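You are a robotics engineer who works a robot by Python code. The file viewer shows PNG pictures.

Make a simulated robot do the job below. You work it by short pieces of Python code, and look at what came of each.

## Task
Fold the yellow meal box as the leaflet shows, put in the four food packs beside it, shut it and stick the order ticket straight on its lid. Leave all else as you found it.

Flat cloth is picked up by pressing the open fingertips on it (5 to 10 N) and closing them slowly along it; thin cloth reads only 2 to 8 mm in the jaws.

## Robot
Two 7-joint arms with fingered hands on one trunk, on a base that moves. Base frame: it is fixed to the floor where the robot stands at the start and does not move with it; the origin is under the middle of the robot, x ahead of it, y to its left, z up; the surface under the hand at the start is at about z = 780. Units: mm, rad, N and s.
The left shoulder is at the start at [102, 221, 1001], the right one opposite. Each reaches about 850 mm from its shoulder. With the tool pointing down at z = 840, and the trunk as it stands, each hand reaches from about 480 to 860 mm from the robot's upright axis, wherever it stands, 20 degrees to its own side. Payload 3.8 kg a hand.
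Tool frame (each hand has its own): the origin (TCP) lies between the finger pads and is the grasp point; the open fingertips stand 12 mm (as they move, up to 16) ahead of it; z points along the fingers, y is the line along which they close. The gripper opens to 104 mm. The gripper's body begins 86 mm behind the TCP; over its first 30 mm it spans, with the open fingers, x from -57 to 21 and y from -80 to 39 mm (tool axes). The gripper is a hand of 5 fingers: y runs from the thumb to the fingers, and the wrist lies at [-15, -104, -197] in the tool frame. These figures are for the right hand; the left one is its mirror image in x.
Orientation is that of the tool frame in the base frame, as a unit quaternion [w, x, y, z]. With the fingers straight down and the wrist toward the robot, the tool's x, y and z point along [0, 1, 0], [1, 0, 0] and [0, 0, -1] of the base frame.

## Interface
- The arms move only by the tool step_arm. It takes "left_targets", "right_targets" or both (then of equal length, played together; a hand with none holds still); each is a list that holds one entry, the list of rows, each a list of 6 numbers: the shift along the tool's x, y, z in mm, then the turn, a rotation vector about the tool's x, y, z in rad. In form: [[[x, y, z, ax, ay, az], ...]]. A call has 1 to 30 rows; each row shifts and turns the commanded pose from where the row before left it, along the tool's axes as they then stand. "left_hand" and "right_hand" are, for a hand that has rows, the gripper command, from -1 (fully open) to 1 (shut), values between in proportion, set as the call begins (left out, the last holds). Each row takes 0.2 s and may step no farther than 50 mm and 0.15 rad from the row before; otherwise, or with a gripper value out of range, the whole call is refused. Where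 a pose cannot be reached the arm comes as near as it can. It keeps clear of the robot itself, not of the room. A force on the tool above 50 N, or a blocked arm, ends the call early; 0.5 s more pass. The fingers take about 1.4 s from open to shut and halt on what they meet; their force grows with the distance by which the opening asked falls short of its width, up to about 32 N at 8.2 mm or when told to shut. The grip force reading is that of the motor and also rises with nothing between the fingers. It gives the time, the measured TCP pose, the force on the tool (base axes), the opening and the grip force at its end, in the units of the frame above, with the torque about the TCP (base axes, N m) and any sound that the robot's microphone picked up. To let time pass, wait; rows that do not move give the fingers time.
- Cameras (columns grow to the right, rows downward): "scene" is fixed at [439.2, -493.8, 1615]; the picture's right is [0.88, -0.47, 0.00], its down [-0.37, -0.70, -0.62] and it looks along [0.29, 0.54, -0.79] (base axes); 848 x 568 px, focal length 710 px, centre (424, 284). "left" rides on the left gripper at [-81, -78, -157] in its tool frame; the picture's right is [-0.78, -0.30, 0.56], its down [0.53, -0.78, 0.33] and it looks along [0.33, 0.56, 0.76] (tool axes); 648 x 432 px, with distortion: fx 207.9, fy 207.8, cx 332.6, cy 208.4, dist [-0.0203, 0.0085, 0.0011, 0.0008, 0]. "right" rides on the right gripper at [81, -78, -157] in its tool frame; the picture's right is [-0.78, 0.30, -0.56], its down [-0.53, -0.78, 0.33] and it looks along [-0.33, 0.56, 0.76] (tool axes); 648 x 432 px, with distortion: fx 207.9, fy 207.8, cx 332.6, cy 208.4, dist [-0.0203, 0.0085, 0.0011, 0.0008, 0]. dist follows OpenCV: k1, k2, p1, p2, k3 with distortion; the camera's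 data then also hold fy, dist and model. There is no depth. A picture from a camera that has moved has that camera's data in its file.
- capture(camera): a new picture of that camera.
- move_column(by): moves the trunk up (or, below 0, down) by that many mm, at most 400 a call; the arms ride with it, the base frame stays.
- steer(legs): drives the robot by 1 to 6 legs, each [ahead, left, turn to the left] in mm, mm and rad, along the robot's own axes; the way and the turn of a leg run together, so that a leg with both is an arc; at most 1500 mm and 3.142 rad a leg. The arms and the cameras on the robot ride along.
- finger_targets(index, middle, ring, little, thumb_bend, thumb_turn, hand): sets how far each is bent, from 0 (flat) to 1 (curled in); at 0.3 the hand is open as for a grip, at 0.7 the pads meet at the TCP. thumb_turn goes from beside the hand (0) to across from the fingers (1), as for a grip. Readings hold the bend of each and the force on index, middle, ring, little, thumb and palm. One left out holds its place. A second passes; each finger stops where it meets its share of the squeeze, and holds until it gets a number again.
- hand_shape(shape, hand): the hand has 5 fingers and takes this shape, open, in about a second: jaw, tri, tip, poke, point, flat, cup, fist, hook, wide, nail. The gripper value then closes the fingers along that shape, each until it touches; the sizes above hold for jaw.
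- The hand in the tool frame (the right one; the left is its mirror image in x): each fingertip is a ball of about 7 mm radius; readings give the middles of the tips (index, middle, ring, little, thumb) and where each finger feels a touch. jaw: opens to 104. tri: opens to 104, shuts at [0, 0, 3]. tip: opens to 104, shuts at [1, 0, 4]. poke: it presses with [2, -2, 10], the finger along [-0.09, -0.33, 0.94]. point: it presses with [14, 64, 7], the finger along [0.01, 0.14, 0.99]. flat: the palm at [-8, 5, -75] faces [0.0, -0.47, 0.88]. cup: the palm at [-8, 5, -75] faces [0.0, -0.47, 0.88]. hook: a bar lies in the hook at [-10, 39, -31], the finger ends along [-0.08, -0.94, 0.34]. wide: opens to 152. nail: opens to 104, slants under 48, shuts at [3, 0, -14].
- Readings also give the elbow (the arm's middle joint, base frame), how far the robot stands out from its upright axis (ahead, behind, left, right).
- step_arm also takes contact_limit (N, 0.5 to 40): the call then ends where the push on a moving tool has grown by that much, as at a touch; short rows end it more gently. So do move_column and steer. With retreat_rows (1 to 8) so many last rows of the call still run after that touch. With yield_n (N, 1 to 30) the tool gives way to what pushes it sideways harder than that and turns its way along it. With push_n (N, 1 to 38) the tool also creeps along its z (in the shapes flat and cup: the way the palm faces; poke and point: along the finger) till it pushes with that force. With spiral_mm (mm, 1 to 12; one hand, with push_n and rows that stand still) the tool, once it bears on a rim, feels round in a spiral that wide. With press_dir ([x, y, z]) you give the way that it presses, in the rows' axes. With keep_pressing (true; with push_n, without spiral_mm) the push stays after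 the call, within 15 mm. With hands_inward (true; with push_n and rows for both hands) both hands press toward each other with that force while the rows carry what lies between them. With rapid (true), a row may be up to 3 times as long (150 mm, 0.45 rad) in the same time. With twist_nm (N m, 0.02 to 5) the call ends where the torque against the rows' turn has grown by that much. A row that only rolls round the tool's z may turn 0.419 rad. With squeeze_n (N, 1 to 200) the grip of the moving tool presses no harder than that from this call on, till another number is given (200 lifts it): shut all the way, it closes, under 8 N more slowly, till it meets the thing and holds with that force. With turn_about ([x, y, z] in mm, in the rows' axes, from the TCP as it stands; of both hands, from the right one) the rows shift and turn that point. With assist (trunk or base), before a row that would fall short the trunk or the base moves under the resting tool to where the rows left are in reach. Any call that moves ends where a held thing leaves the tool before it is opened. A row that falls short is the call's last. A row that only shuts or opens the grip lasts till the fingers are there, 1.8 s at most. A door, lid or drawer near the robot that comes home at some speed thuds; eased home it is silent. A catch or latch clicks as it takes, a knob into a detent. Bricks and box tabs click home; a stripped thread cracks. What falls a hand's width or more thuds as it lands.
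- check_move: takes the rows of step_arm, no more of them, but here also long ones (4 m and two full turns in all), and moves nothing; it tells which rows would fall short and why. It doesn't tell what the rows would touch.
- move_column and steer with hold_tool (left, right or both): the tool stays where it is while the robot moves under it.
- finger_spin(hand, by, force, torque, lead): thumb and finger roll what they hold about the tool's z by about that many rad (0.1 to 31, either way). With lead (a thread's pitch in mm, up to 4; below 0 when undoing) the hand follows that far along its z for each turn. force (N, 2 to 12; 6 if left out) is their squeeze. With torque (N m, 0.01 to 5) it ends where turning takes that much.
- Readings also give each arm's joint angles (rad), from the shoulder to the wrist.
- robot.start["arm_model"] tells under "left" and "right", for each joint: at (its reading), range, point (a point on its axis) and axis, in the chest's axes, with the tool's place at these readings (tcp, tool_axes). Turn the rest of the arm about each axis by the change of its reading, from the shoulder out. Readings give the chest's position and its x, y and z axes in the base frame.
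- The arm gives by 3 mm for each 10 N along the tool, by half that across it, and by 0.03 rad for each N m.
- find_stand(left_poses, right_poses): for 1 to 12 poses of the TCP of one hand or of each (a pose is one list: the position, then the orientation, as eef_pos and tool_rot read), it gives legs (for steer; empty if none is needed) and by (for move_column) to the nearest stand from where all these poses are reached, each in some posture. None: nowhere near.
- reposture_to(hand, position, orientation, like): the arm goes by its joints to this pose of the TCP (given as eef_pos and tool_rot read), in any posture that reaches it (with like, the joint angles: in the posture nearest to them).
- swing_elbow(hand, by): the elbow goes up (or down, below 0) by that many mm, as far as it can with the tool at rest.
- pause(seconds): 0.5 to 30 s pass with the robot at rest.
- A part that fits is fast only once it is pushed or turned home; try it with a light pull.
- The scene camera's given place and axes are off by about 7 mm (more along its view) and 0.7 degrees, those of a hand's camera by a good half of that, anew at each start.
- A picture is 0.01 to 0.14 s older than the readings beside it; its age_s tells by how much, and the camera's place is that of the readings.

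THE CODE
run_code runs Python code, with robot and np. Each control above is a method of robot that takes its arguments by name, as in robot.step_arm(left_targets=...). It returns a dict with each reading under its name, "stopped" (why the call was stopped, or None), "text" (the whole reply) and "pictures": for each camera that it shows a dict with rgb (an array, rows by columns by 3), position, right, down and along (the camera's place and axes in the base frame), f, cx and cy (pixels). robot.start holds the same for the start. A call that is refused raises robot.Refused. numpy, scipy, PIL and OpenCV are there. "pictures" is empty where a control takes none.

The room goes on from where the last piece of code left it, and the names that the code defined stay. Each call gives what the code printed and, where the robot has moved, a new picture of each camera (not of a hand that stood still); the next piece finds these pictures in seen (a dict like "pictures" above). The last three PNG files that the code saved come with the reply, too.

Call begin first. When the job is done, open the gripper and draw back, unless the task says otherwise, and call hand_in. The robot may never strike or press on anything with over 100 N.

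Request:
begin()

```text
The code runs in /workdir/runs/start0.
time: 0.0
left_eef_pos: [531.3, 313.4, 978.3]
left_tool_rot: [0.0, 0.707, 0.707, 0.0]
left_contact_force: [0.1, 0.3, 0.4]
left_moment: [-0.04, 0.02, -0.01]
left_width: 103.7
left_grasp_force: 0.1
left_shape: jaw
left_bend: [0.3, 0.3, 0.3, 0.3, 0.3, 0.97]
left_finger forces: [0.0, 0.0, 0.0, 0.1, 0.1, 0.0]
left_fingertips: [[-5.5, 58.3, 3.1], [9.8, 58.4, 3.8], [27.9, 59.8, 0.7], [43.4, 57.4, -18.3], [0.5, -59.1, 2.1]]
left_joint angles: [1.241, 0.855, -0.126, 2.009, 0.984, -2.007, 0.45]
left_elbow: [273.3, 439.3, 905.8]
right_eef_pos: [491.0, -148.9, 996.8]
right_tool_rot: [0.0, 0.708, 0.707, 0.001]
right_contact_force: [0.6, 0.2, 0.5]
right_moment: [0.03, -0.03, 0.02]
right_width: 103.7
right_grasp_force: 0.0
right_shape: jaw
right_bend: [0.3, 0.3, 0.3, 0.3, 0.3, 0.97]
right_finger forces: [0.0, 0.1, 0.0, 0.0, 0.0, 0.1]
right_fingertips: [[6.0, 58.5, 2.5], [-10.3, 59.4, 3.6], [-28.7, 58.4, 0.1], [-43.1, 56.8, -18.9], [0.0, -58.7, 2.5]]
right_joint angles: [1.738, 0.775, -0.738, 2.149, 1.187, -2.011, 1.049]
right_elbow: [327.0, -409.4, 986.2]
trunk travel left (down, up): [-100.0, 356.0]
robot x, y, heading: [-0.5, 2.3, -0.004]
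stands out: [607.0, 316.0, 517.0, 487.0]
chest position: [64.9, 0.2, 1014.7]
chest axes: [[0.9459, 0.0, -0.3246], [0.0, 1.0, 0.0], [0.3246, 0.0, 0.9459]]
at 0 s; pictures: scene, right, left
```

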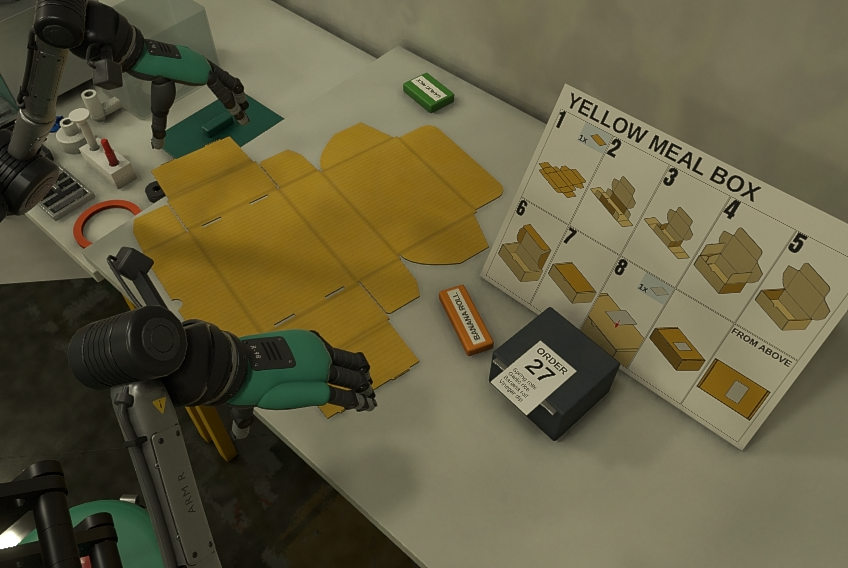

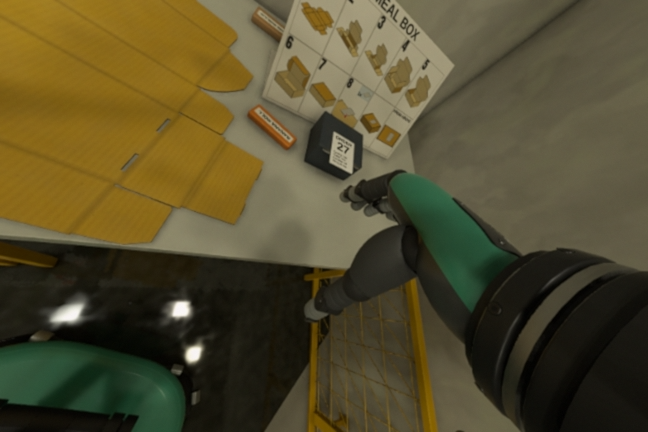

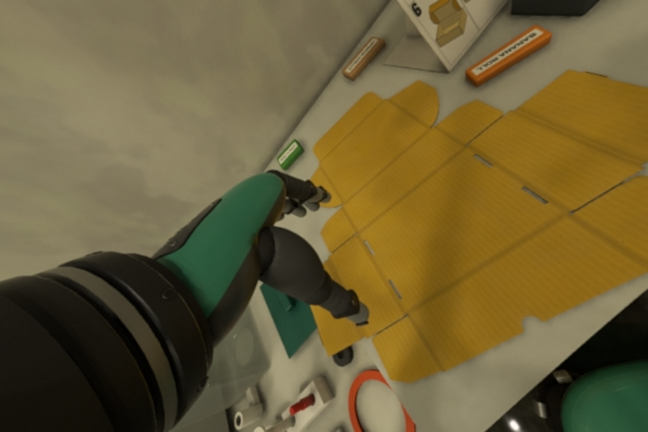

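```python
from PIL import Image
import cv2
print(robot.start.keys())
P=robot.start['pictures']
for k,v in P.items():
    print(k,{a:(b if a!='rgb' else b.shape) for a,b in v.items()})
def crop(rgb,box,s,name):
    im=Image.fromarray(rgb).crop(box)
    im=im.resize((int(im.width*s),int(im.height*s)),Image.LANCZOS); im.save(name)
crop(P['scene']['rgb'],(470,70,848,460),3.5,'a.png')
crop(P['scene']['rgb'],(110,50,530,440),3,'b.png')
print(robot.start['arm_model'])
```

```text
dict_keys(['stopped', 'text', 'time', 'left_eef_pos', 'left_tool_rot', 'left_contact_force', 'left_moment', 'left_width', 'left_grasp_force', 'left_shape', 'left_bend', 'left_finger forces', 'left_fingertips', 'left_joint angles', 'left_elbow', 'right_eef_pos', 'right_tool_rot', 'right_contact_force', 'right_moment', 'right_width', 'right_grasp_force', 'right_shape', 'right_bend', 'right_finger forces', 'right_fingertips', 'right_joint angles', 'right_elbow', 'trunk travel left (down, up)', 'robot x, y, heading', 'stands out', 'chest position', 'chest axes', 'pictures', 'arm_model'])
scene {'position': array([ 439.2, -493.8, 1615. ]), 'right': array([ 0.8836, -0.4682,  0.    ]), 'down': array([-0.3689, -0.6961, -0.6159]), 'along': array([ 0.2884,  0.5442, -0.7878]), 'f': 710.3, 'cx': 424.0, 'cy': 284.0, 'age_s': 0.045, 'rgb': (568, 848, 3)}
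right {'position': array([ 412.4,  -67.7, 1154.5]), 'right': array([ 0.2958, -0.7755,  0.5578]), 'down': array([-0.778 , -0.5343, -0.3304]), 'along': array([ 0.5543, -0.3363, -0.7614]), 'f': 207.9, 'cx': 332.6, 'cy': 208.4, 'fy': 207.8, 'dist': array([-0.0203,  0.0085,  0.0011,  0.0008,  0.    ]), 'model': 'radial', 'age_s': 0.027, 'rgb': (432, 648, 3)}
left {'position': array([ 453.7,  232.6, 1135.6]), 'right': array([-0.2945, -0.7767, -0.5568]), 'down': array([-0.7779,  0.5332, -0.3325]), 'along': array([ 0.5551,  0.3352, -0.7612]), 'f': 207.9, 'cx': 332.6, 'cy': 208.4, 'fy': 207.8, 'dist': array([-0.0203,  0.0085,  0.0011,  0.0008,  0.    ]), 'model': 'radial', 'age_s': 0.044, 'rgb': (432, 648, 3)}
{'left': {'at': [1.24163, 0.85451, -0.12497, 2.00957, 0.98437, -2.0073, 0.45047], 'range': [[-1.15192, 2.96706], [-0.40143, 2.56563], [-2.56563, 2.56563], [0.03491, 2.51327], [-2.86234, 2.86234], [-2.00713, 2.00713], [-3.00197, 3.00197]], 'point': [[39.6, 152.0, 0.2], [39.6, 221.1, 0.2], [94.0, 287.1, -18.4], [233.1, 438.9, -34.8], [266.1, 416.7, 66.7], [289.9, 328.7, 270.2], [335.5, 328.7, 239.4]], 'axis': [[0.0, -1.0, 0.0], [0.3229, 0.0, 0.9464], [-0.6214, -0.7543, 0.212], [0.6681, -0.6514, -0.3596], [-0.1066, 0.3945, -0.9127], [-0.2437, -0.9003, -0.3607], [-0.8285, -0.0001, 0.56]], 'slides': [False, False, False, False, False, False, False], 'tcp': [452.7, 313.7, 117.6], 'tool_axes': [[-0.0001, 1.0, 0.0], [0.9459, 0.0001, 0.3246], [0.3246, 0.0001, -0.9459]]}, 'right': {'at': [1.73905, 0.77458, -0.73845, 2.1478, 1.18613, -2.0101, 1.04912], 'range': [[-1.15192, 2.96706], [-0.40143, 2.56563], [-2.56563, 2.56563], [0.03491, 2.51327], [-2.86234, 2.86234], [-2.00713, 2.00713], [-3.00197, 3.00197]], 'point': [[39.6, -152.1, 0.2], [39.6, -221.1, 0.2], [101.3, -282.4, 10.7], [255.4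, -411.1, 59.1], [267.9, -338.3, 139.3], [245.7, -163.3, 275.7], [291.3, -163.3, 244.9]], 'axis': [[0.0, -1.0, 0.0], [0.1678, 0.0, -0.9858], [0.7046, -0.6994, 0.1199], [-0.6228, -0.5286, 0.5768], [-0.0995, 0.7847, 0.6118], [0.4856, -0.4983, 0.7182], [0.8284, -0.0001, -0.5602]], 'slides': [False, False, False, False, False, False, False], 'tcp': [408.5, -148.3, 123.1], 'tool_axes': [[0.0001, 1.0, 0.0], [0.9459, -0.0001, 0.3244], [0.3244, 0.0, -0.9459]]}}
at 0 s; pictures: a.png, b.png
```

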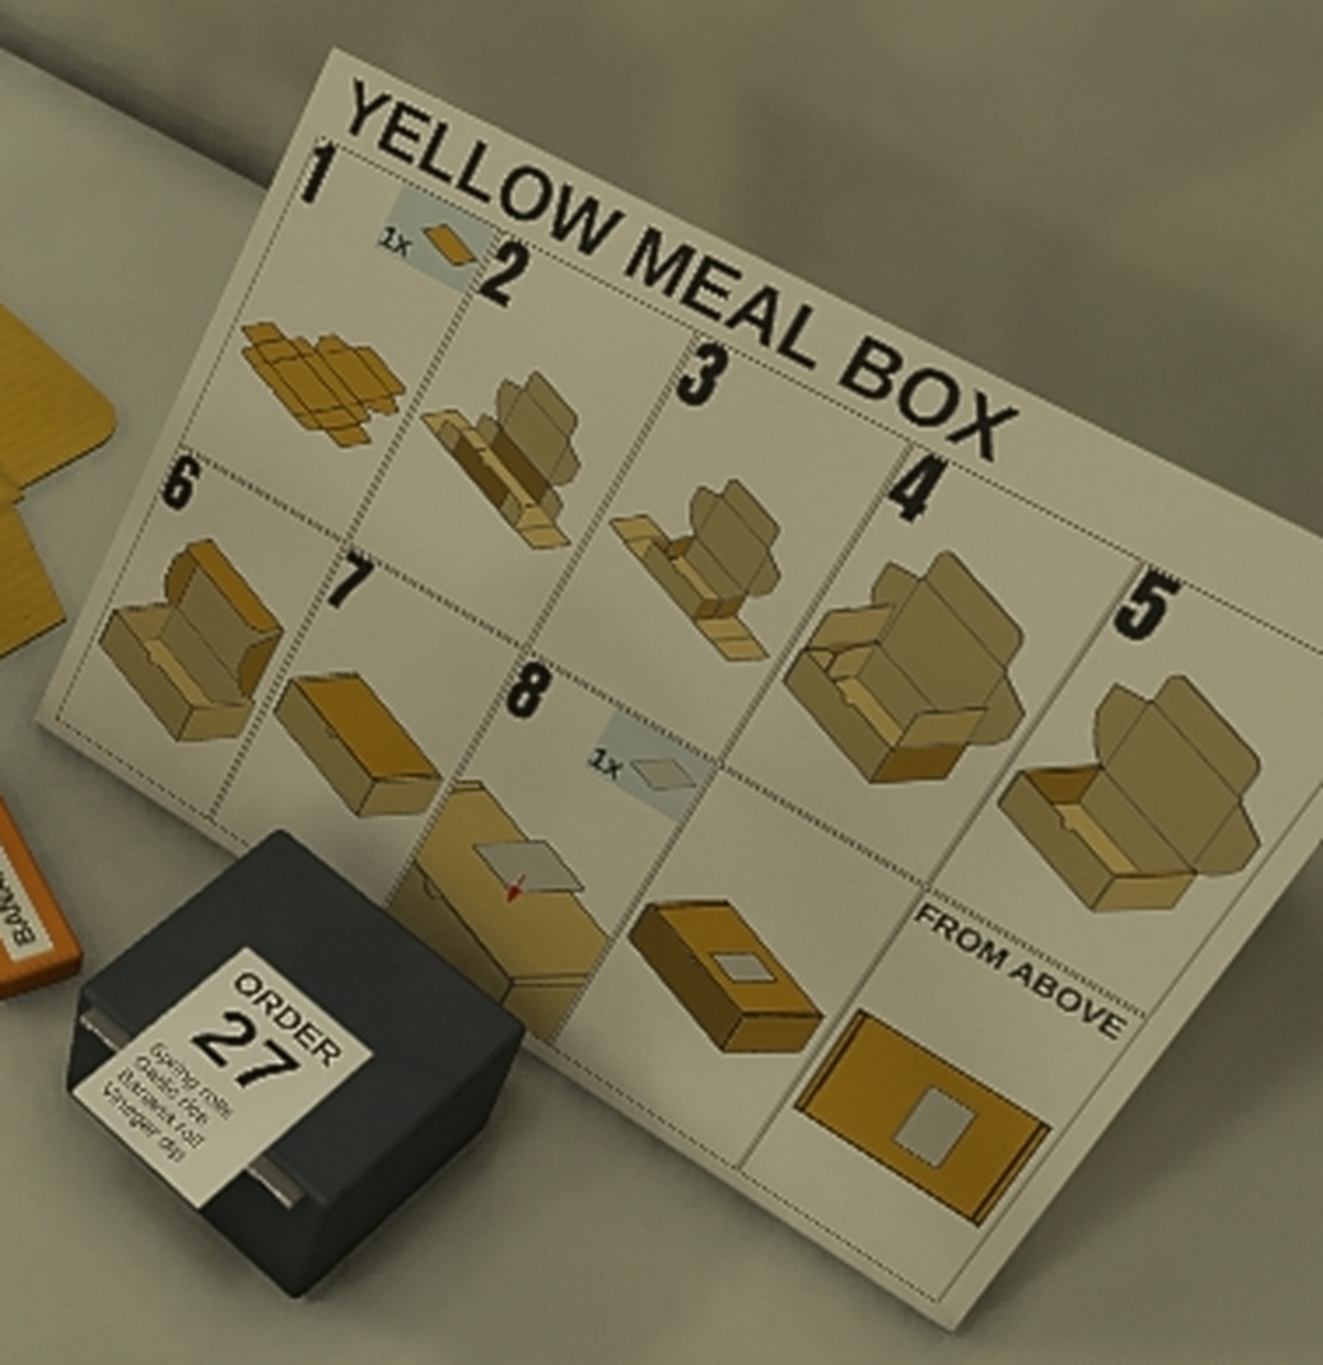

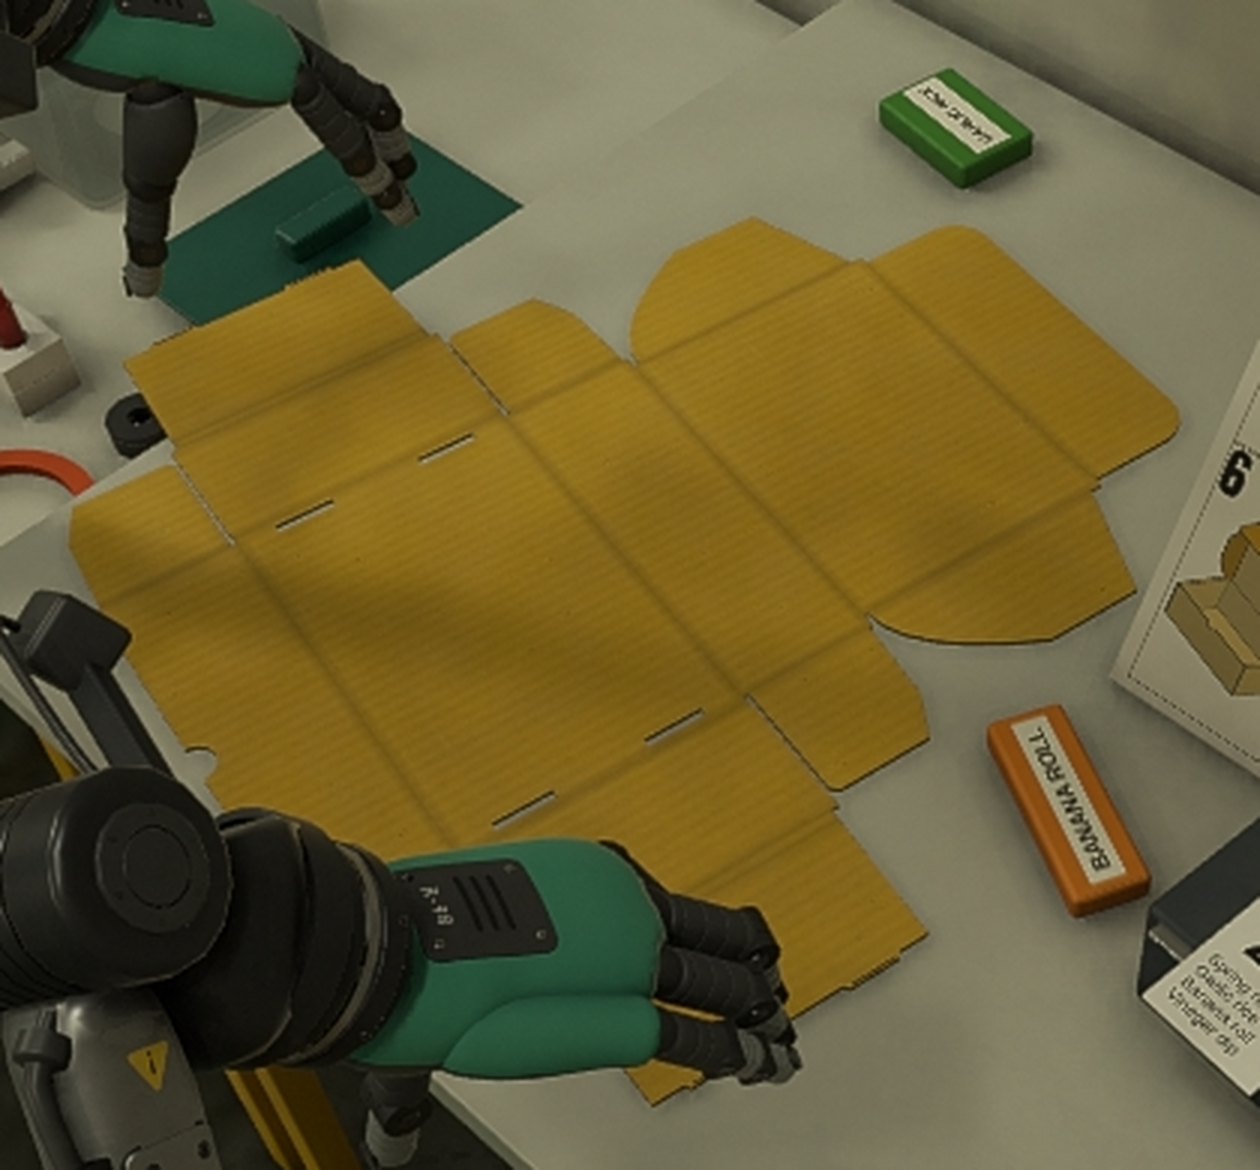

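```python
from scipy.spatial.transform import Rotation as Rot
from PIL import ImageDraw
def proj(c,pts):
    pts=np.asarray(pts,float); d=pts-c['position']
    x=d@c['right']; y=d@c['down']; z=d@c['along']
    z=np.where(z<1,np.nan,z)
    x=x/z;y=y/z
    if 'dist' in c:
        k1,k2,p1,p2,k3=c['dist']; r2=x*x+y*y
        m=1+k1*r2+k2*r2*r2+k3*r2**3
        x,y=x*m+2*p1*x*y+p2*(r2+2*x*x), y*m+p1*(r2+2*y*y)+2*p2*x*y
    return np.stack([c['cx']+c['f']*x,c['cy']+c.get('fy',c['f'])*y],-1)
def ray(c,u,v):
    x=(u-c['cx'])/c['f']; y=(v-c['cy'])/c.get('fy',c['f'])
    if 'dist' in c:
        k1,k2,p1,p2,k3=c['dist']; x0,y0=x,y
        for _ in range(30):
            r2=x*x+y*y; m=1+k1*r2+k2*r2*r2+k3*r2**3
            x=(x0-(2*p1*x*y+p2*(r2+2*x*x)))/m; y=(y0-(p1*(r2+2*y*y)+2*p2*x*y))/m
    d=c['right']*x+c['down']*y+c['along']; return d/np.linalg.norm(d)
def onz(c,u,v,z=780):
    d=ray(c,u,v); return c['position']+d*(z-c['position'][2])/d[2]
def tri(obs):
    A=np.zeros((3,3));b=np.zeros(3)
    for c,u,v in obs:
        d=ray(c,u,v);M=np.eye(3)-np.outer(d,d);A+=M;b+=M@c['position']
    p=np.linalg.solve(A,b)
    return p,[float(np.linalg.norm(np.cross(p-c['position'],ray(c,u,v)))) for c,u,v in obs]
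def rect(c,x0,x1,y0,y1,z=780,s=1.5,name=None,grid=50,gain=1.3):
    # picture up = +x, picture left = +y
    H=int((x1-x0)*s);W=int((y1-y0)*s)
    X=x1-(np.arange(H)+.5)/s;Y=y1-(np.arange(W)+.5)/s
    XX,YY=np.meshgrid(X,Y,indexing='ij')
    uv=proj(c,np.stack([XX,YY,np.full_like(XX,z)],-1)); uv=np.nan_to_num(uv,nan=-10).astype(np.float32)
    out=cv2.remap(c['rgb'],uv[...,0]-0.0,uv[...,1]-0.0,cv2.INTER_CUBIC)
    out=np.clip(out.astype(float)*gain,0,255).astype(np.uint8)
    im=Image.fromarray(out)
    if grid:
        d=ImageDraw.Draw(im,'RGBA')
        for x in np.arange(np.ceil(x0/grid)*grid,x1,grid):
            r=(x1-x)*s; d.line([(0,r),(W,r)],fill=(0,255,255,60)); d.text((2,r-11),str(int(x)),fill=(255,255,255,255))
        for y in np.arange(np.ceil(y0/grid)*grid,y1,grid):
            r=(y1-y)*s; d.line([(r,0),(r,H)],fill=(0,255,255,60)); d.text((r+2,2),str(int(y)),fill=(255,255,255,255))
    if name: im.save(name)
    return im
S0=robot.start['pictures']
rect(S0['scene'],400,1150,-450,500,name='a.png',s=1.4)
rect(S0['left'],400,1150,-450,500,name='b.png',s=1.4)
rect(S0['right'],400,1150,-450,500,name='c.png',s=1.4)
```

```text
at 0 s; pictures: a.png, b.png, c.png
```

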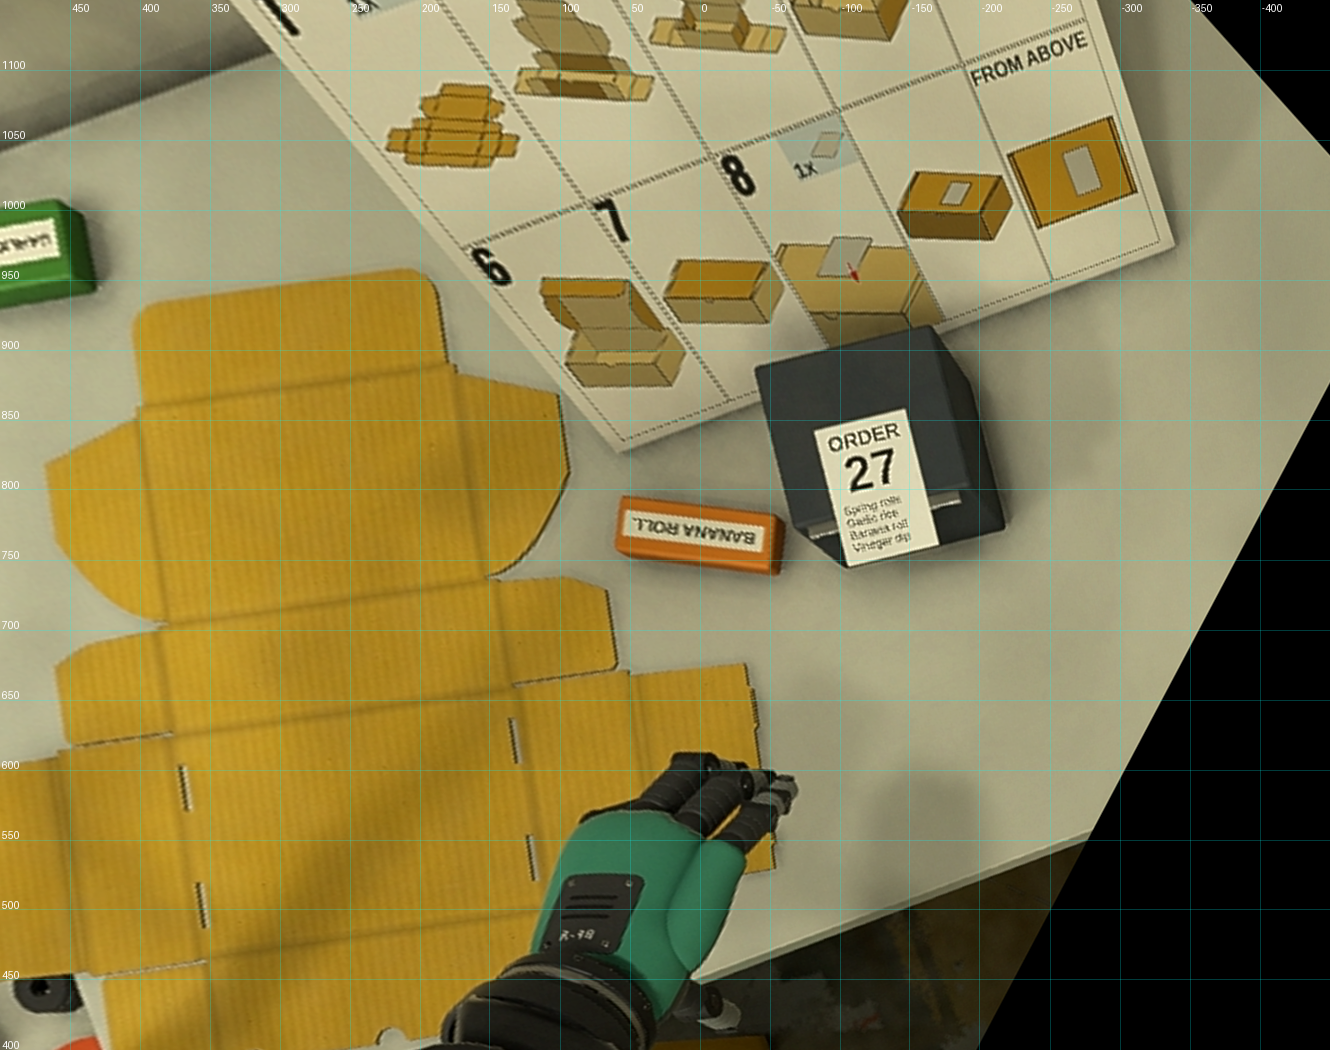

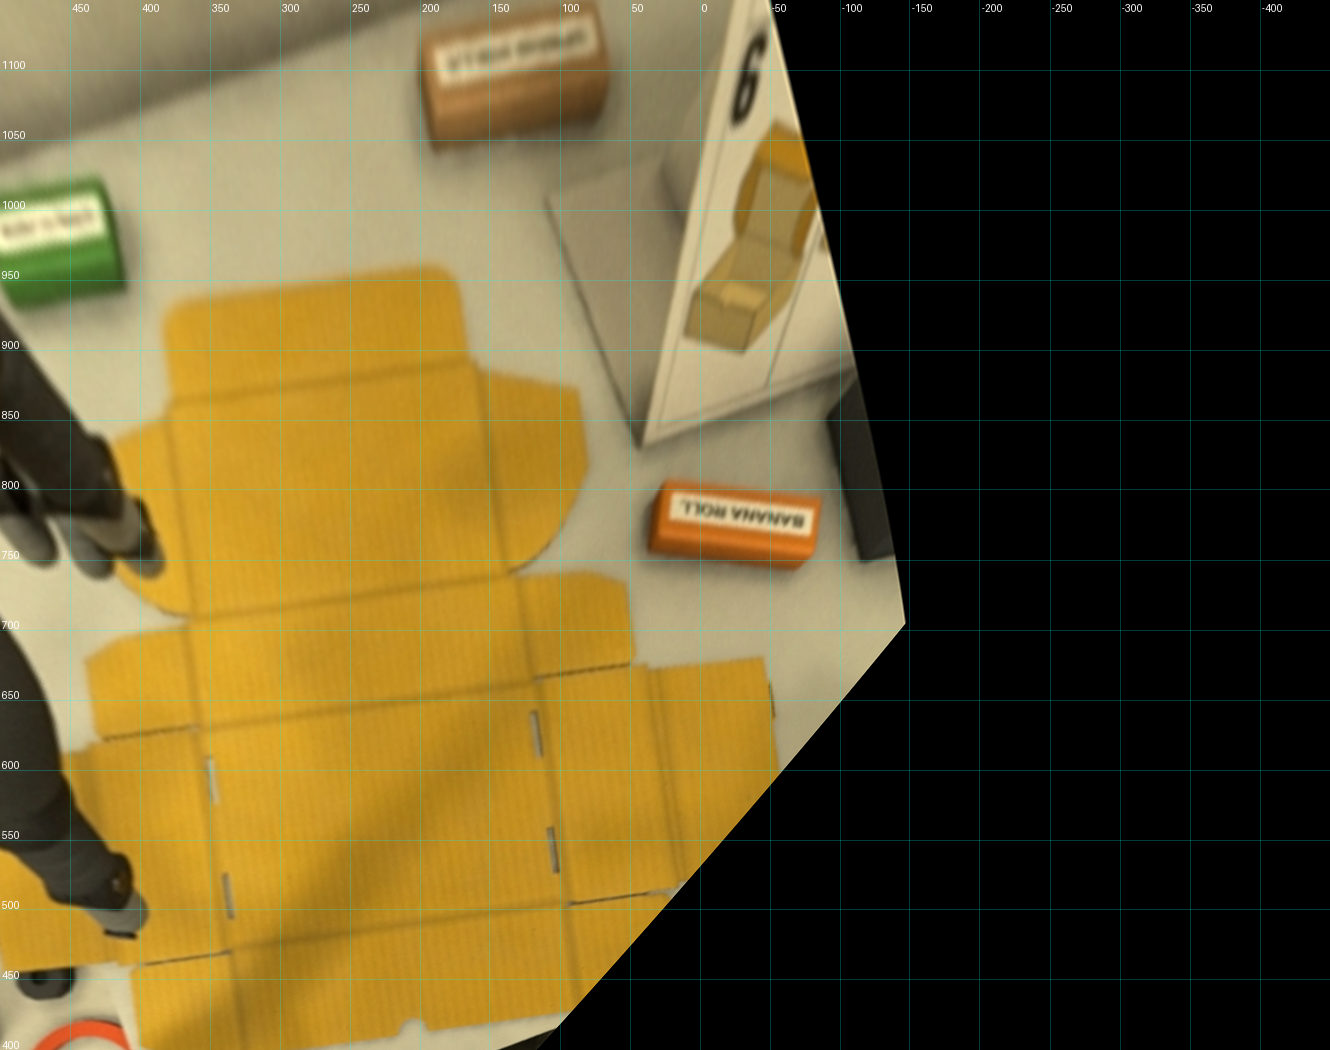

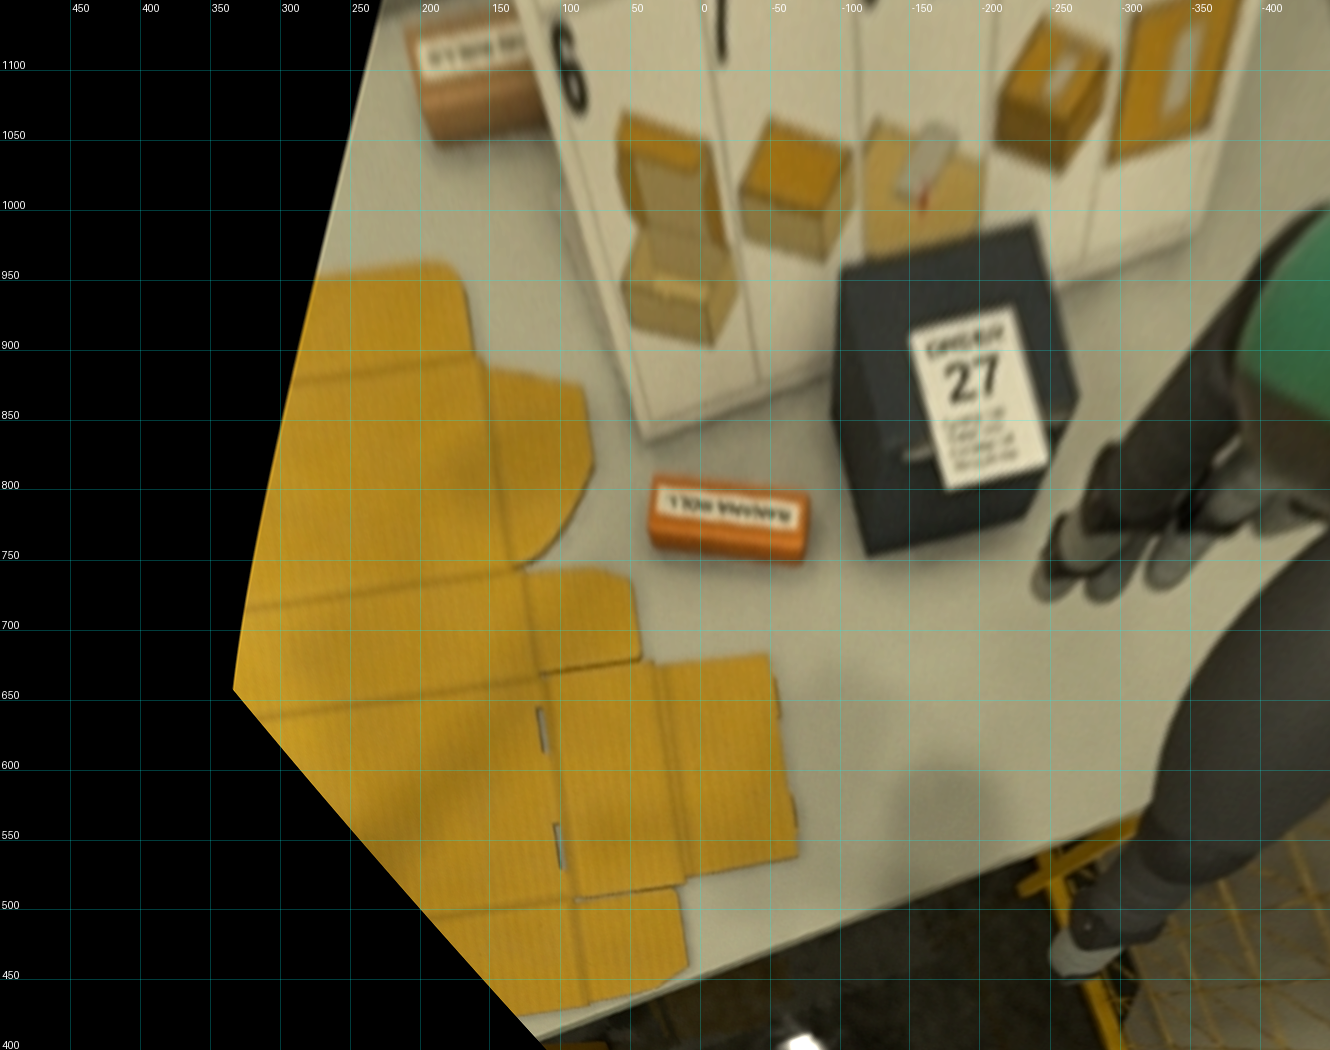

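```python
rect(S0['scene'],200,1350,-550,900,name='a.png',s=0.95,grid=100)
rect(S0['left'],150,1350,-250,1000,name='b.png',s=1.0,grid=100)
crop(S0['left']['rgb'],(0,0,648,432),2,'c.png')
```

```text
at 0 s; pictures: a.png, b.png, c.png
```

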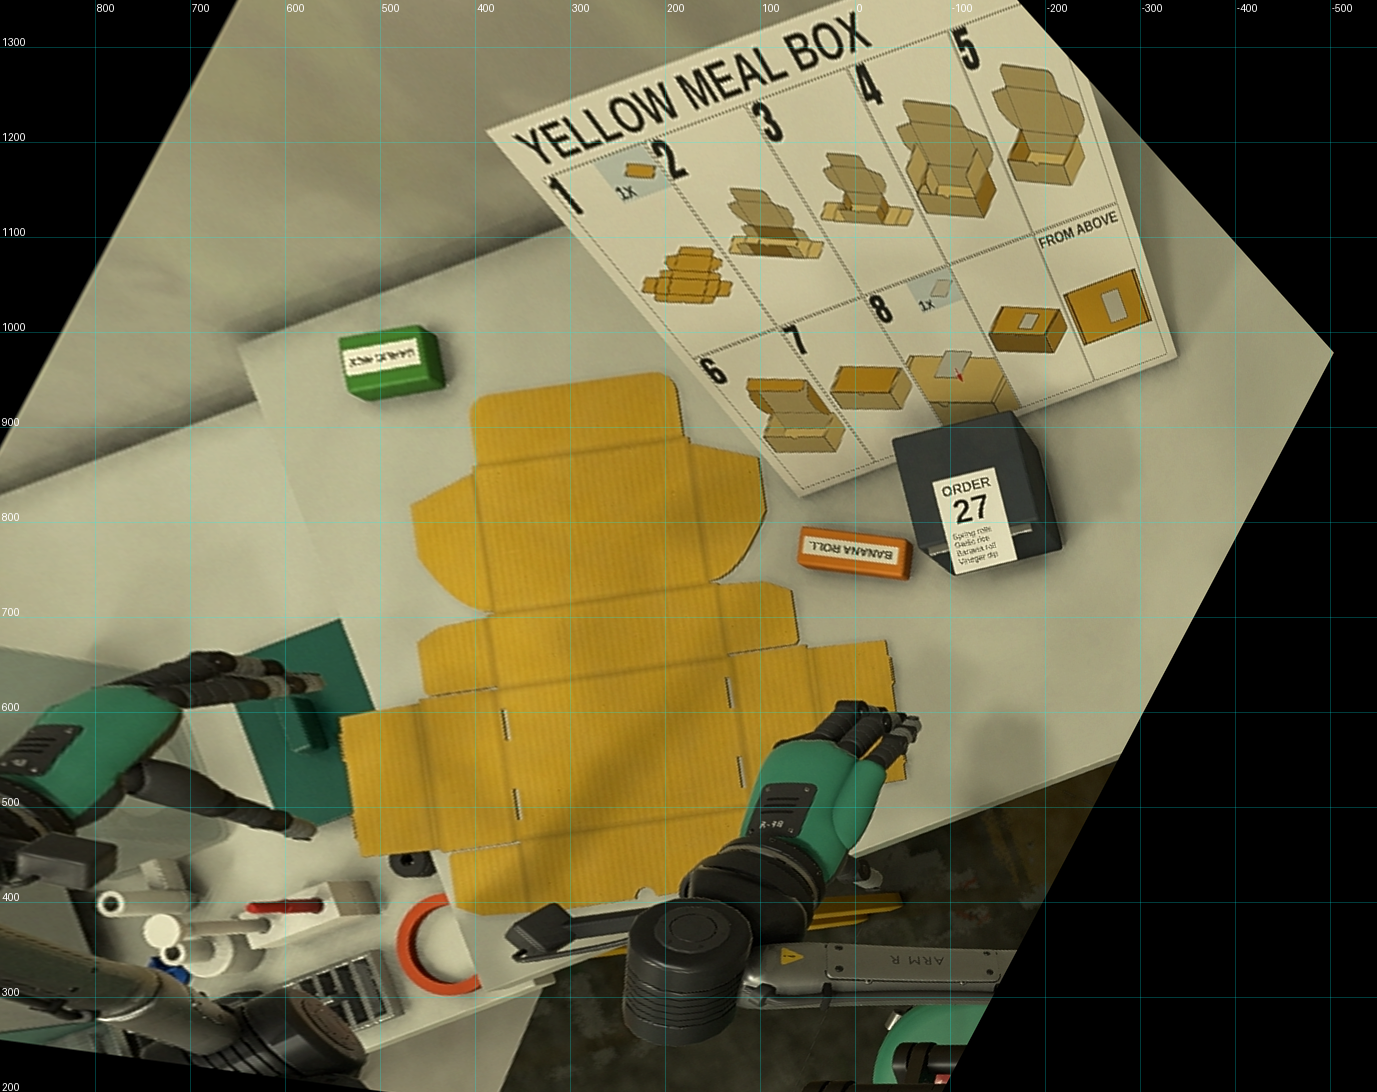

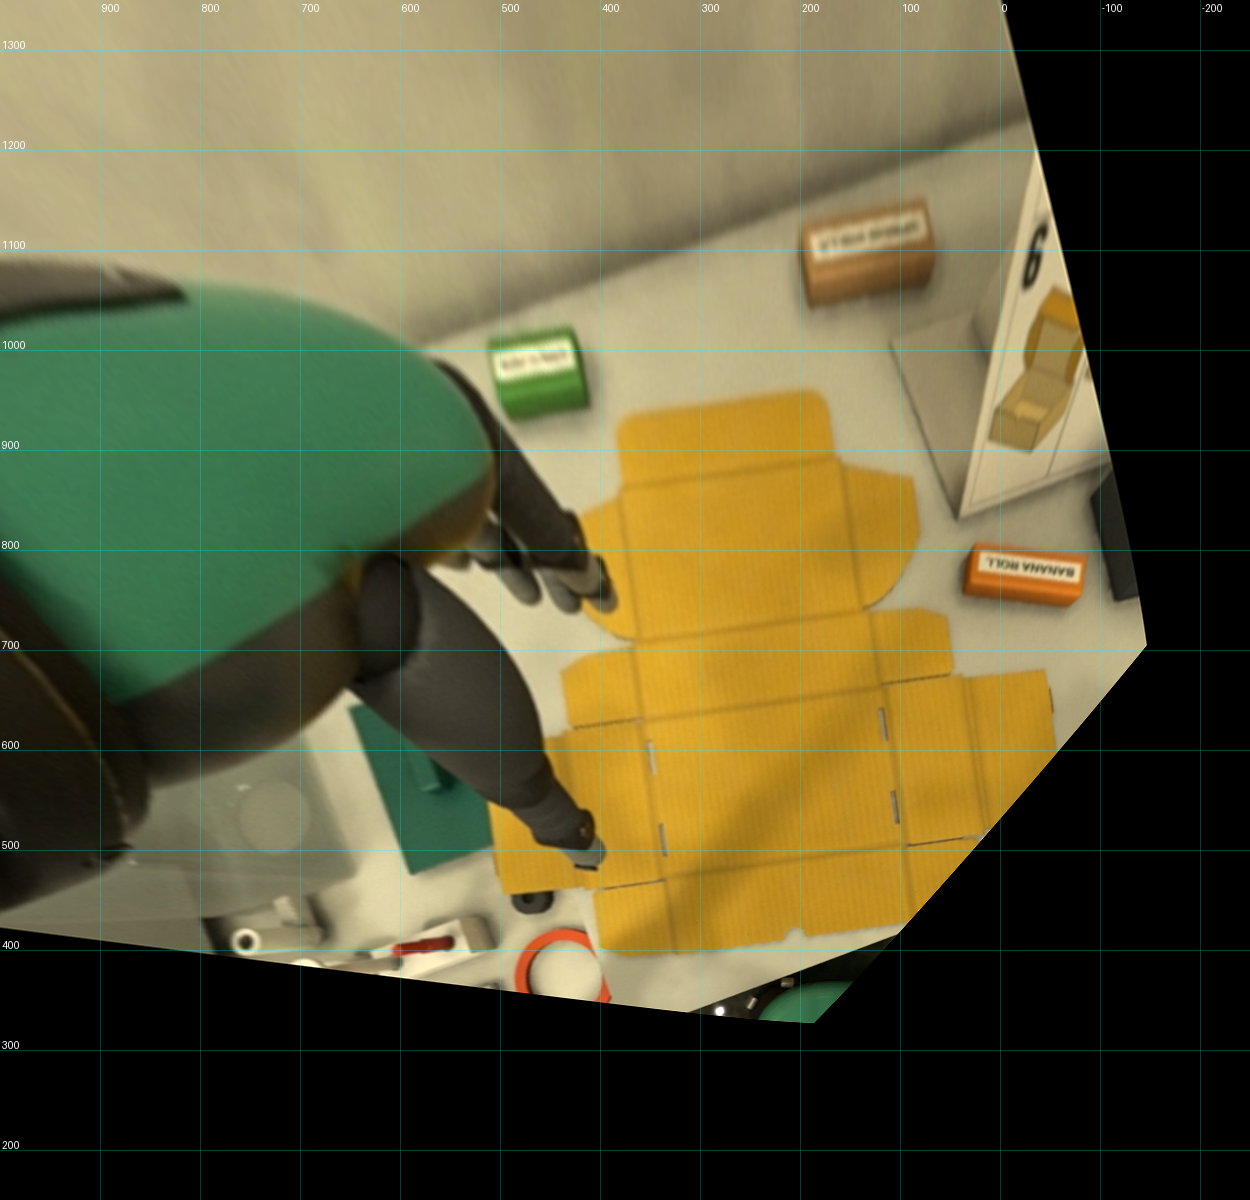

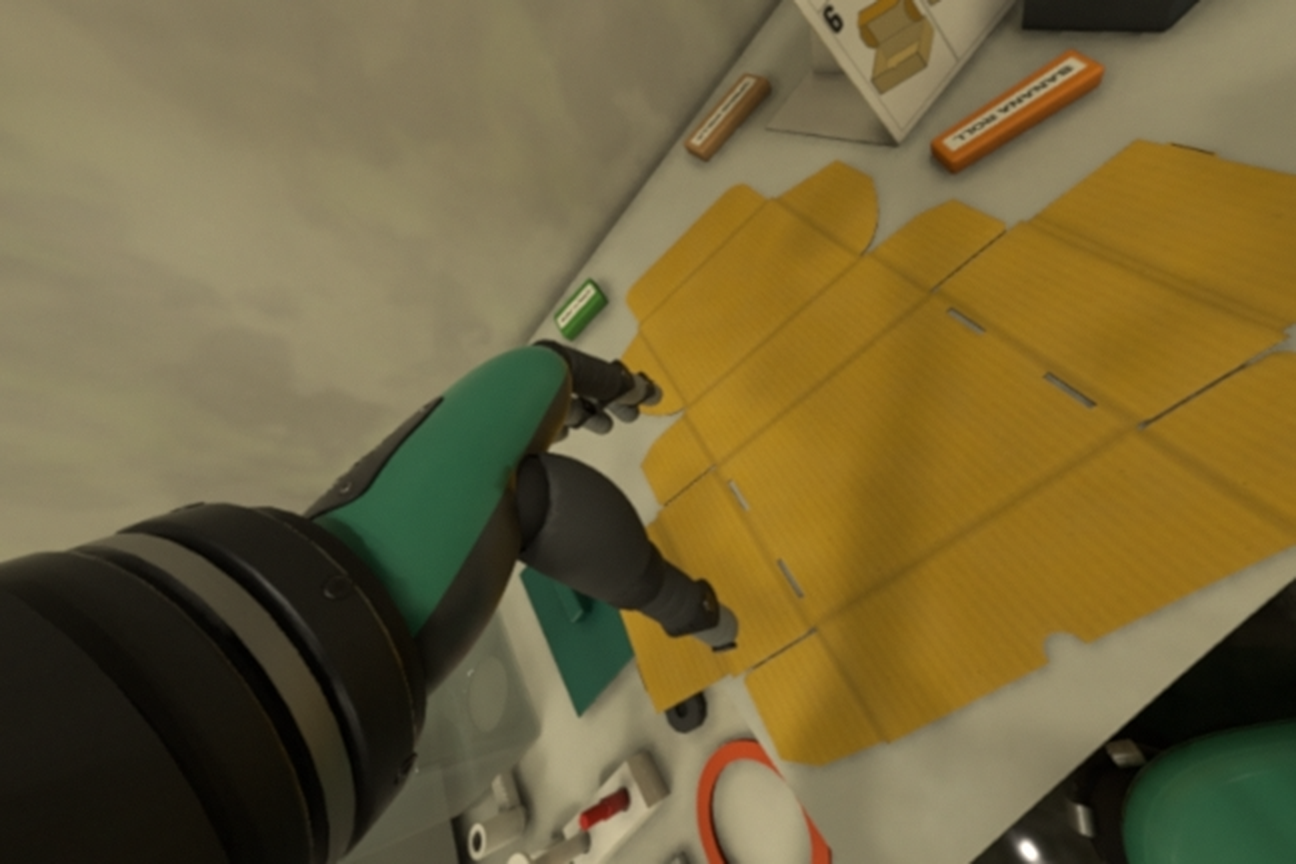

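```python
import time
ST=dict(robot.start)
def upd(r):
    global ST,LAST
    LAST=r
    for k,v in r.items():
        if k not in('pictures',): ST[k]=v
    return r
def q2R(q): q=np.asarray(q,float); return Rot.from_quat([q[1],q[2],q[3],q[0]]).as_matrix()
def R2q(R): q=Rot.from_matrix(R).as_quat(); return [float(q[3]),float(q[0]),float(q[1]),float(q[2])]
def pose(h): return np.array(ST[h+'_eef_pos'],float),q2R(ST[h+'_tool_rot'])
def Rz(a): return Rot.from_euler('z',a,degrees=True).as_matrix()
def Ry(a): return Rot.from_euler('y',a,degrees=True).as_matrix()
def Rx(a): return Rot.from_euler('x',a,degrees=True).as_matrix()
RD=np.array([[0,1,0],[1,0,0],[0,0,-1.]]).T
def seglen(p0,R0,p1,R1,mm,rad):
    return max(np.linalg.norm(p1-p0)/mm,np.linalg.norm(Rot.from_matrix(R0.T@R1).as_rotvec())/rad)
def interp(p0,R0,p1,R1,n):
    rv=Rot.from_matrix(R0.T@R1).as_rotvec()
    return [(p0+(p1-p0)*i/n,R0@Rot.from_rotvec(rv*i/n).as_matrix()) for i in range(1,n+1)]
def torows(p,R,path):
    rows=[]
    for p1,R1 in path:
        rows.append([float(x) for x in np.r_[R.T@(p1-p),Rot.from_matrix(R.T@R1).as_rotvec()]]); p,R=p1,R1
    return rows
def brief(r=None,hs=('left','right')):
    r=r or LAST
    print('t',r.get('time'),'stopped:',r.get('stopped'))
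    for h in hs:
        print(' ',h,np.round(r[h+'_eef_pos'],1),np.round(r[h+'_tool_rot'],3),'F',np.round(r[h+'_contact_force'],1),'w',r[h+'_width'],'g',r[h+'_grasp_force'],'ff',r[h+'_finger forces'])
    known=('time','left_','right_','trunk','robot x','stands','chest')
    for l in r['text'].split('\n'):
        if l.strip() and not l.startswith(known): print('  >',l)
def go(left=None,right=None,mm=35,rad=0.12,lh=None,rh=None,quiet=False,start=None,**kw):
    """left/right: list of (pos,R) waypoints (equal count if both) or a single (pos,R)"""
    W={}
    for h,w in(('left',left),('right',right)):
        if w is None: continue
        if isinstance(w,tuple): w=[w]
        W[h]=[(np.array(p,float),R) for p,R in w]
    cur={h:(start[h] if start and h in start else pose(h)) for h in W}; st=dict(cur); paths={h:[] for h in W}
    nW=max(len(w) for w in W.values())
    for i in range(nW):
        n=max(1,int(np.ceil(max(seglen(*cur[h],*W[h][min(i,len(W[h])-1)],mm,rad) for h in W)-1e-6)))
        for h in W:
            t=W[h][min(i,len(W[h])-1)]; paths[h]+=interp(*cur[h],*t,n); cur[h]=t
    rows={h:torows(*st[h],paths[h]) for h in W}
    N=len(next(iter(rows.values())))
    for i in range(0,N,30):
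        a={h+'_targets':[rows[h][i:i+30]] for h in W}
        if lh is not None: a['left_hand']=lh
        if rh is not None: a['right_hand']=rh
        r=upd(robot.step_arm(**a,**kw))
        if r['stopped']: break
    if not quiet or r['stopped']:
        brief(r,tuple(W))
    for h in W:
        e=np.linalg.norm(pose(h)[0]-W[h][-1][0]); ea=np.degrees(np.linalg.norm(Rot.from_matrix(pose(h)[1].T@W[h][-1][1]).as_rotvec()))
        if e>3 or ea>2: print('  !',h,'off by',round(e,1),'mm',round(ea,1),'deg')
    return r
def chk(h,ways,start=None):
    if isinstance(ways,tuple): ways=[ways]
    p,R=start or pose(h)
    rows=torows(p,R,[(np.array(a,float),b) for a,b in ways])
    r=robot.check_move(**{h+'_targets':[rows]}); return r
def cap(c): return robot.capture(camera=c)['pictures'][c]
r=upd(robot.move_column(by=150)); print(r['text'])
r=chk('left',([750,300,1150],RD)); print(r)
```

```text
time: 2.4
left_eef_pos: [531.7, 313.8, 1126.4]
left_tool_rot: [-0.001, 0.707, 0.708, 0.0]
left_contact_force: [0.4, 0.9, 1.1]
left_moment: [-0.02, -0.01, 0.01]
left_width: 103.7
left_grasp_force: 0.0
left_shape: jaw
left_bend: [0.3, 0.3, 0.3, 0.3, 0.3, 0.97]
left_finger forces: [0.0, 0.0, 0.0, 0.0, 0.0, 0.0]
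left_fingertips: [[-5.5, 58.3, 3.1], [9.8, 58.4, 3.8], [27.9, 59.8, 0.7], [43.4, 57.4, -18.3], [0.5, -59.1, 2.1]]
left_joint angles: [1.08, 0.801, -0.258, 1.827, 0.885, -1.871, 0.38]
left_elbow: [231.8, 424.7, 1081.0]
right_eef_pos: [492.5, -149.0, 1145.4]
right_tool_rot: [-0.001, 0.707, 0.708, -0.001]
right_contact_force: [0.8, 0.9, 0.3]
right_moment: [0.02, -0.02, -0.03]
right_width: 103.7
right_grasp_force: 0.1
right_shape: jaw
right_bend: [0.3, 0.3, 0.3, 0.3, 0.3, 0.97]
right_finger forces: [0.0, 0.0, 0.1, 0.0, 0.0, 0.0]
right_fingertips: [[6.0, 58.5, 2.5], [-10.3, 59.4, 3.6], [-28.7, 58.4, 0.1], [-43.1, 56.8, -18.9], [0.0, -58.7, 2.5]]
right_joint angles: [1.381, 0.649, -0.675, 1.986, 0.955, -1.979, 0.867]
right_elbow: [281.3, -381.7, 1123.5]
trunk travel left (down, up): [-250.0, 206.0]
robot x, y, heading: [-0.5, 2.3, -0.004]
stands out: [608.0, 316.0, 503.0, 460.0]
chest position: [4.5, 0.1, 1178.1]
chest axes: [[0.9934, 0.0, -0.1144], [0.0, 1.0, -0.0001], [0.1144, 0.0001, 0.9934]]
{'stopped': None, 'text': 'left hand would fall short: row 1 (row 1: the arm is stretched; short by 14.0 mm and 0.0 rad; no clear posture reaches the last pose from here; it does with the base 100.0 mm ahead and 0.0 to the left; it does with the tool turned by [0.367, -0.367, 0.0] rad about the base axes; with assist the robot looks for a place from which the rows are in reach)\nleft fingertips at the last pose, as now bent (base frame): [[807.0, 294.0, 1149.0], [808.0, 311.0, 1148.0], [809.0, 328.0, 1152.0], [806.0, 343.0, 1171.0], [690.0, 300.0, 1150.0]]', 'left hand would fall short': 'row 1 (row 1: the arm is stretched; short by 14.0 mm and 0.0 rad; no clear posture reaches the last pose from here; it does with the base 100.0 mm ahead and 0.0 to the left; it does with the tool turned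 by [0.367, -0.367, 0.0] rad about the base axes; with assist the robot looks for a place from which the rows are in reach)', 'left fingertips at the last pose, as now bent (base frame)': [[807.0, 294.0, 1149.0], [808.0, 311.0, 1148.0], [809.0, 328.0, 1152.0], [806.0, 343.0, 1171.0], [690.0, 300.0, 1150.0]], 'pictures': {}}
at 2 s; pictures: scene, right, left
```

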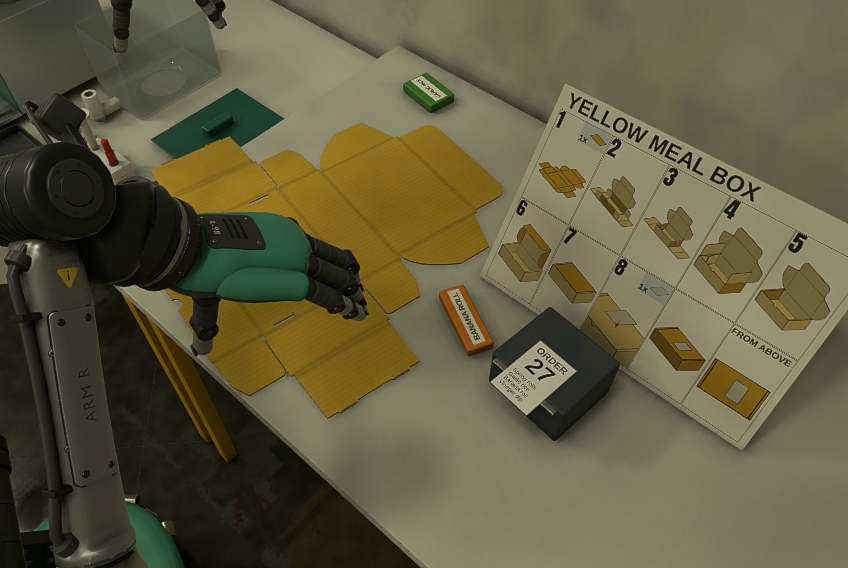

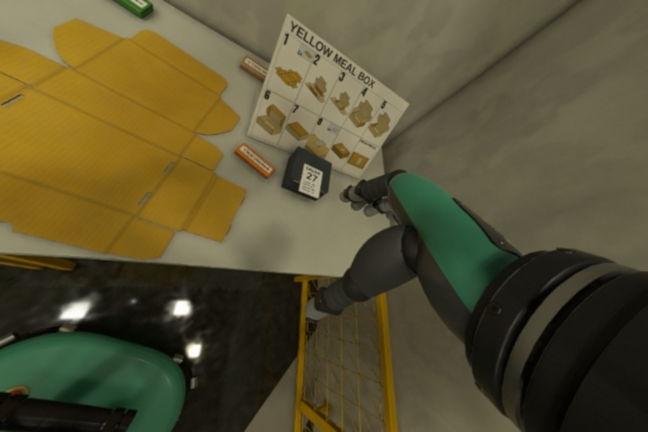

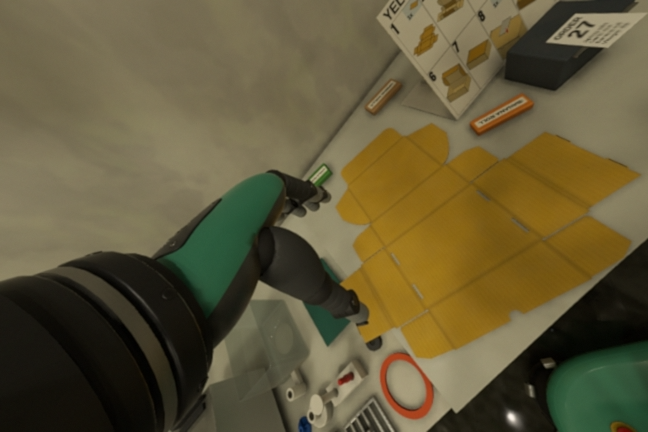

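```python
t=([830,300,1080],Rz(-45)@Ry(-25)@RD)
print(chk('left',t)['text'])
go(left=t)
c=cap('left'); crop(c['rgb'],(0,0,648,432),2,'a.png'); V1=c
```

```text
left hand would fall short: row 1 (row 1: the arm is stretched; short by 77.0 mm and 0.227 rad; no clear posture reaches the last pose from here; it does with the base 200.0 mm ahead and 0.0 to the left; with assist the robot looks for a place from which the rows are in reach)
left fingertips at the last pose, as now bent (base frame): [[863.0, 257.0, 1104.0], [876.0, 268.0, 1104.0], [887.0, 281.0, 1108.0], [890.0, 299.0, 1124.0], [792.0, 337.0, 1055.0]]
t 4.6 stopped: None
  left [ 755.8  300.8 1093.2] [0.152 0.871 0.463 0.064] F [ 0.2 -0.3  0.9] w 103.7 g 0.0 ff [0.2, 0.1, 0.1, 0.0, 0.1, 0.0]
  > left hand out of reach, approached as far as the arm can: row 7 (row 7: the arm is stretched; short by 8.0 mm and 0.017 rad)
  > left joints allow a turn about the tool's z of: [0.0, 0.0]
  ! left off by 75.4 mm 12.3 deg
at 5 s; pictures: scene, left, a.png
```

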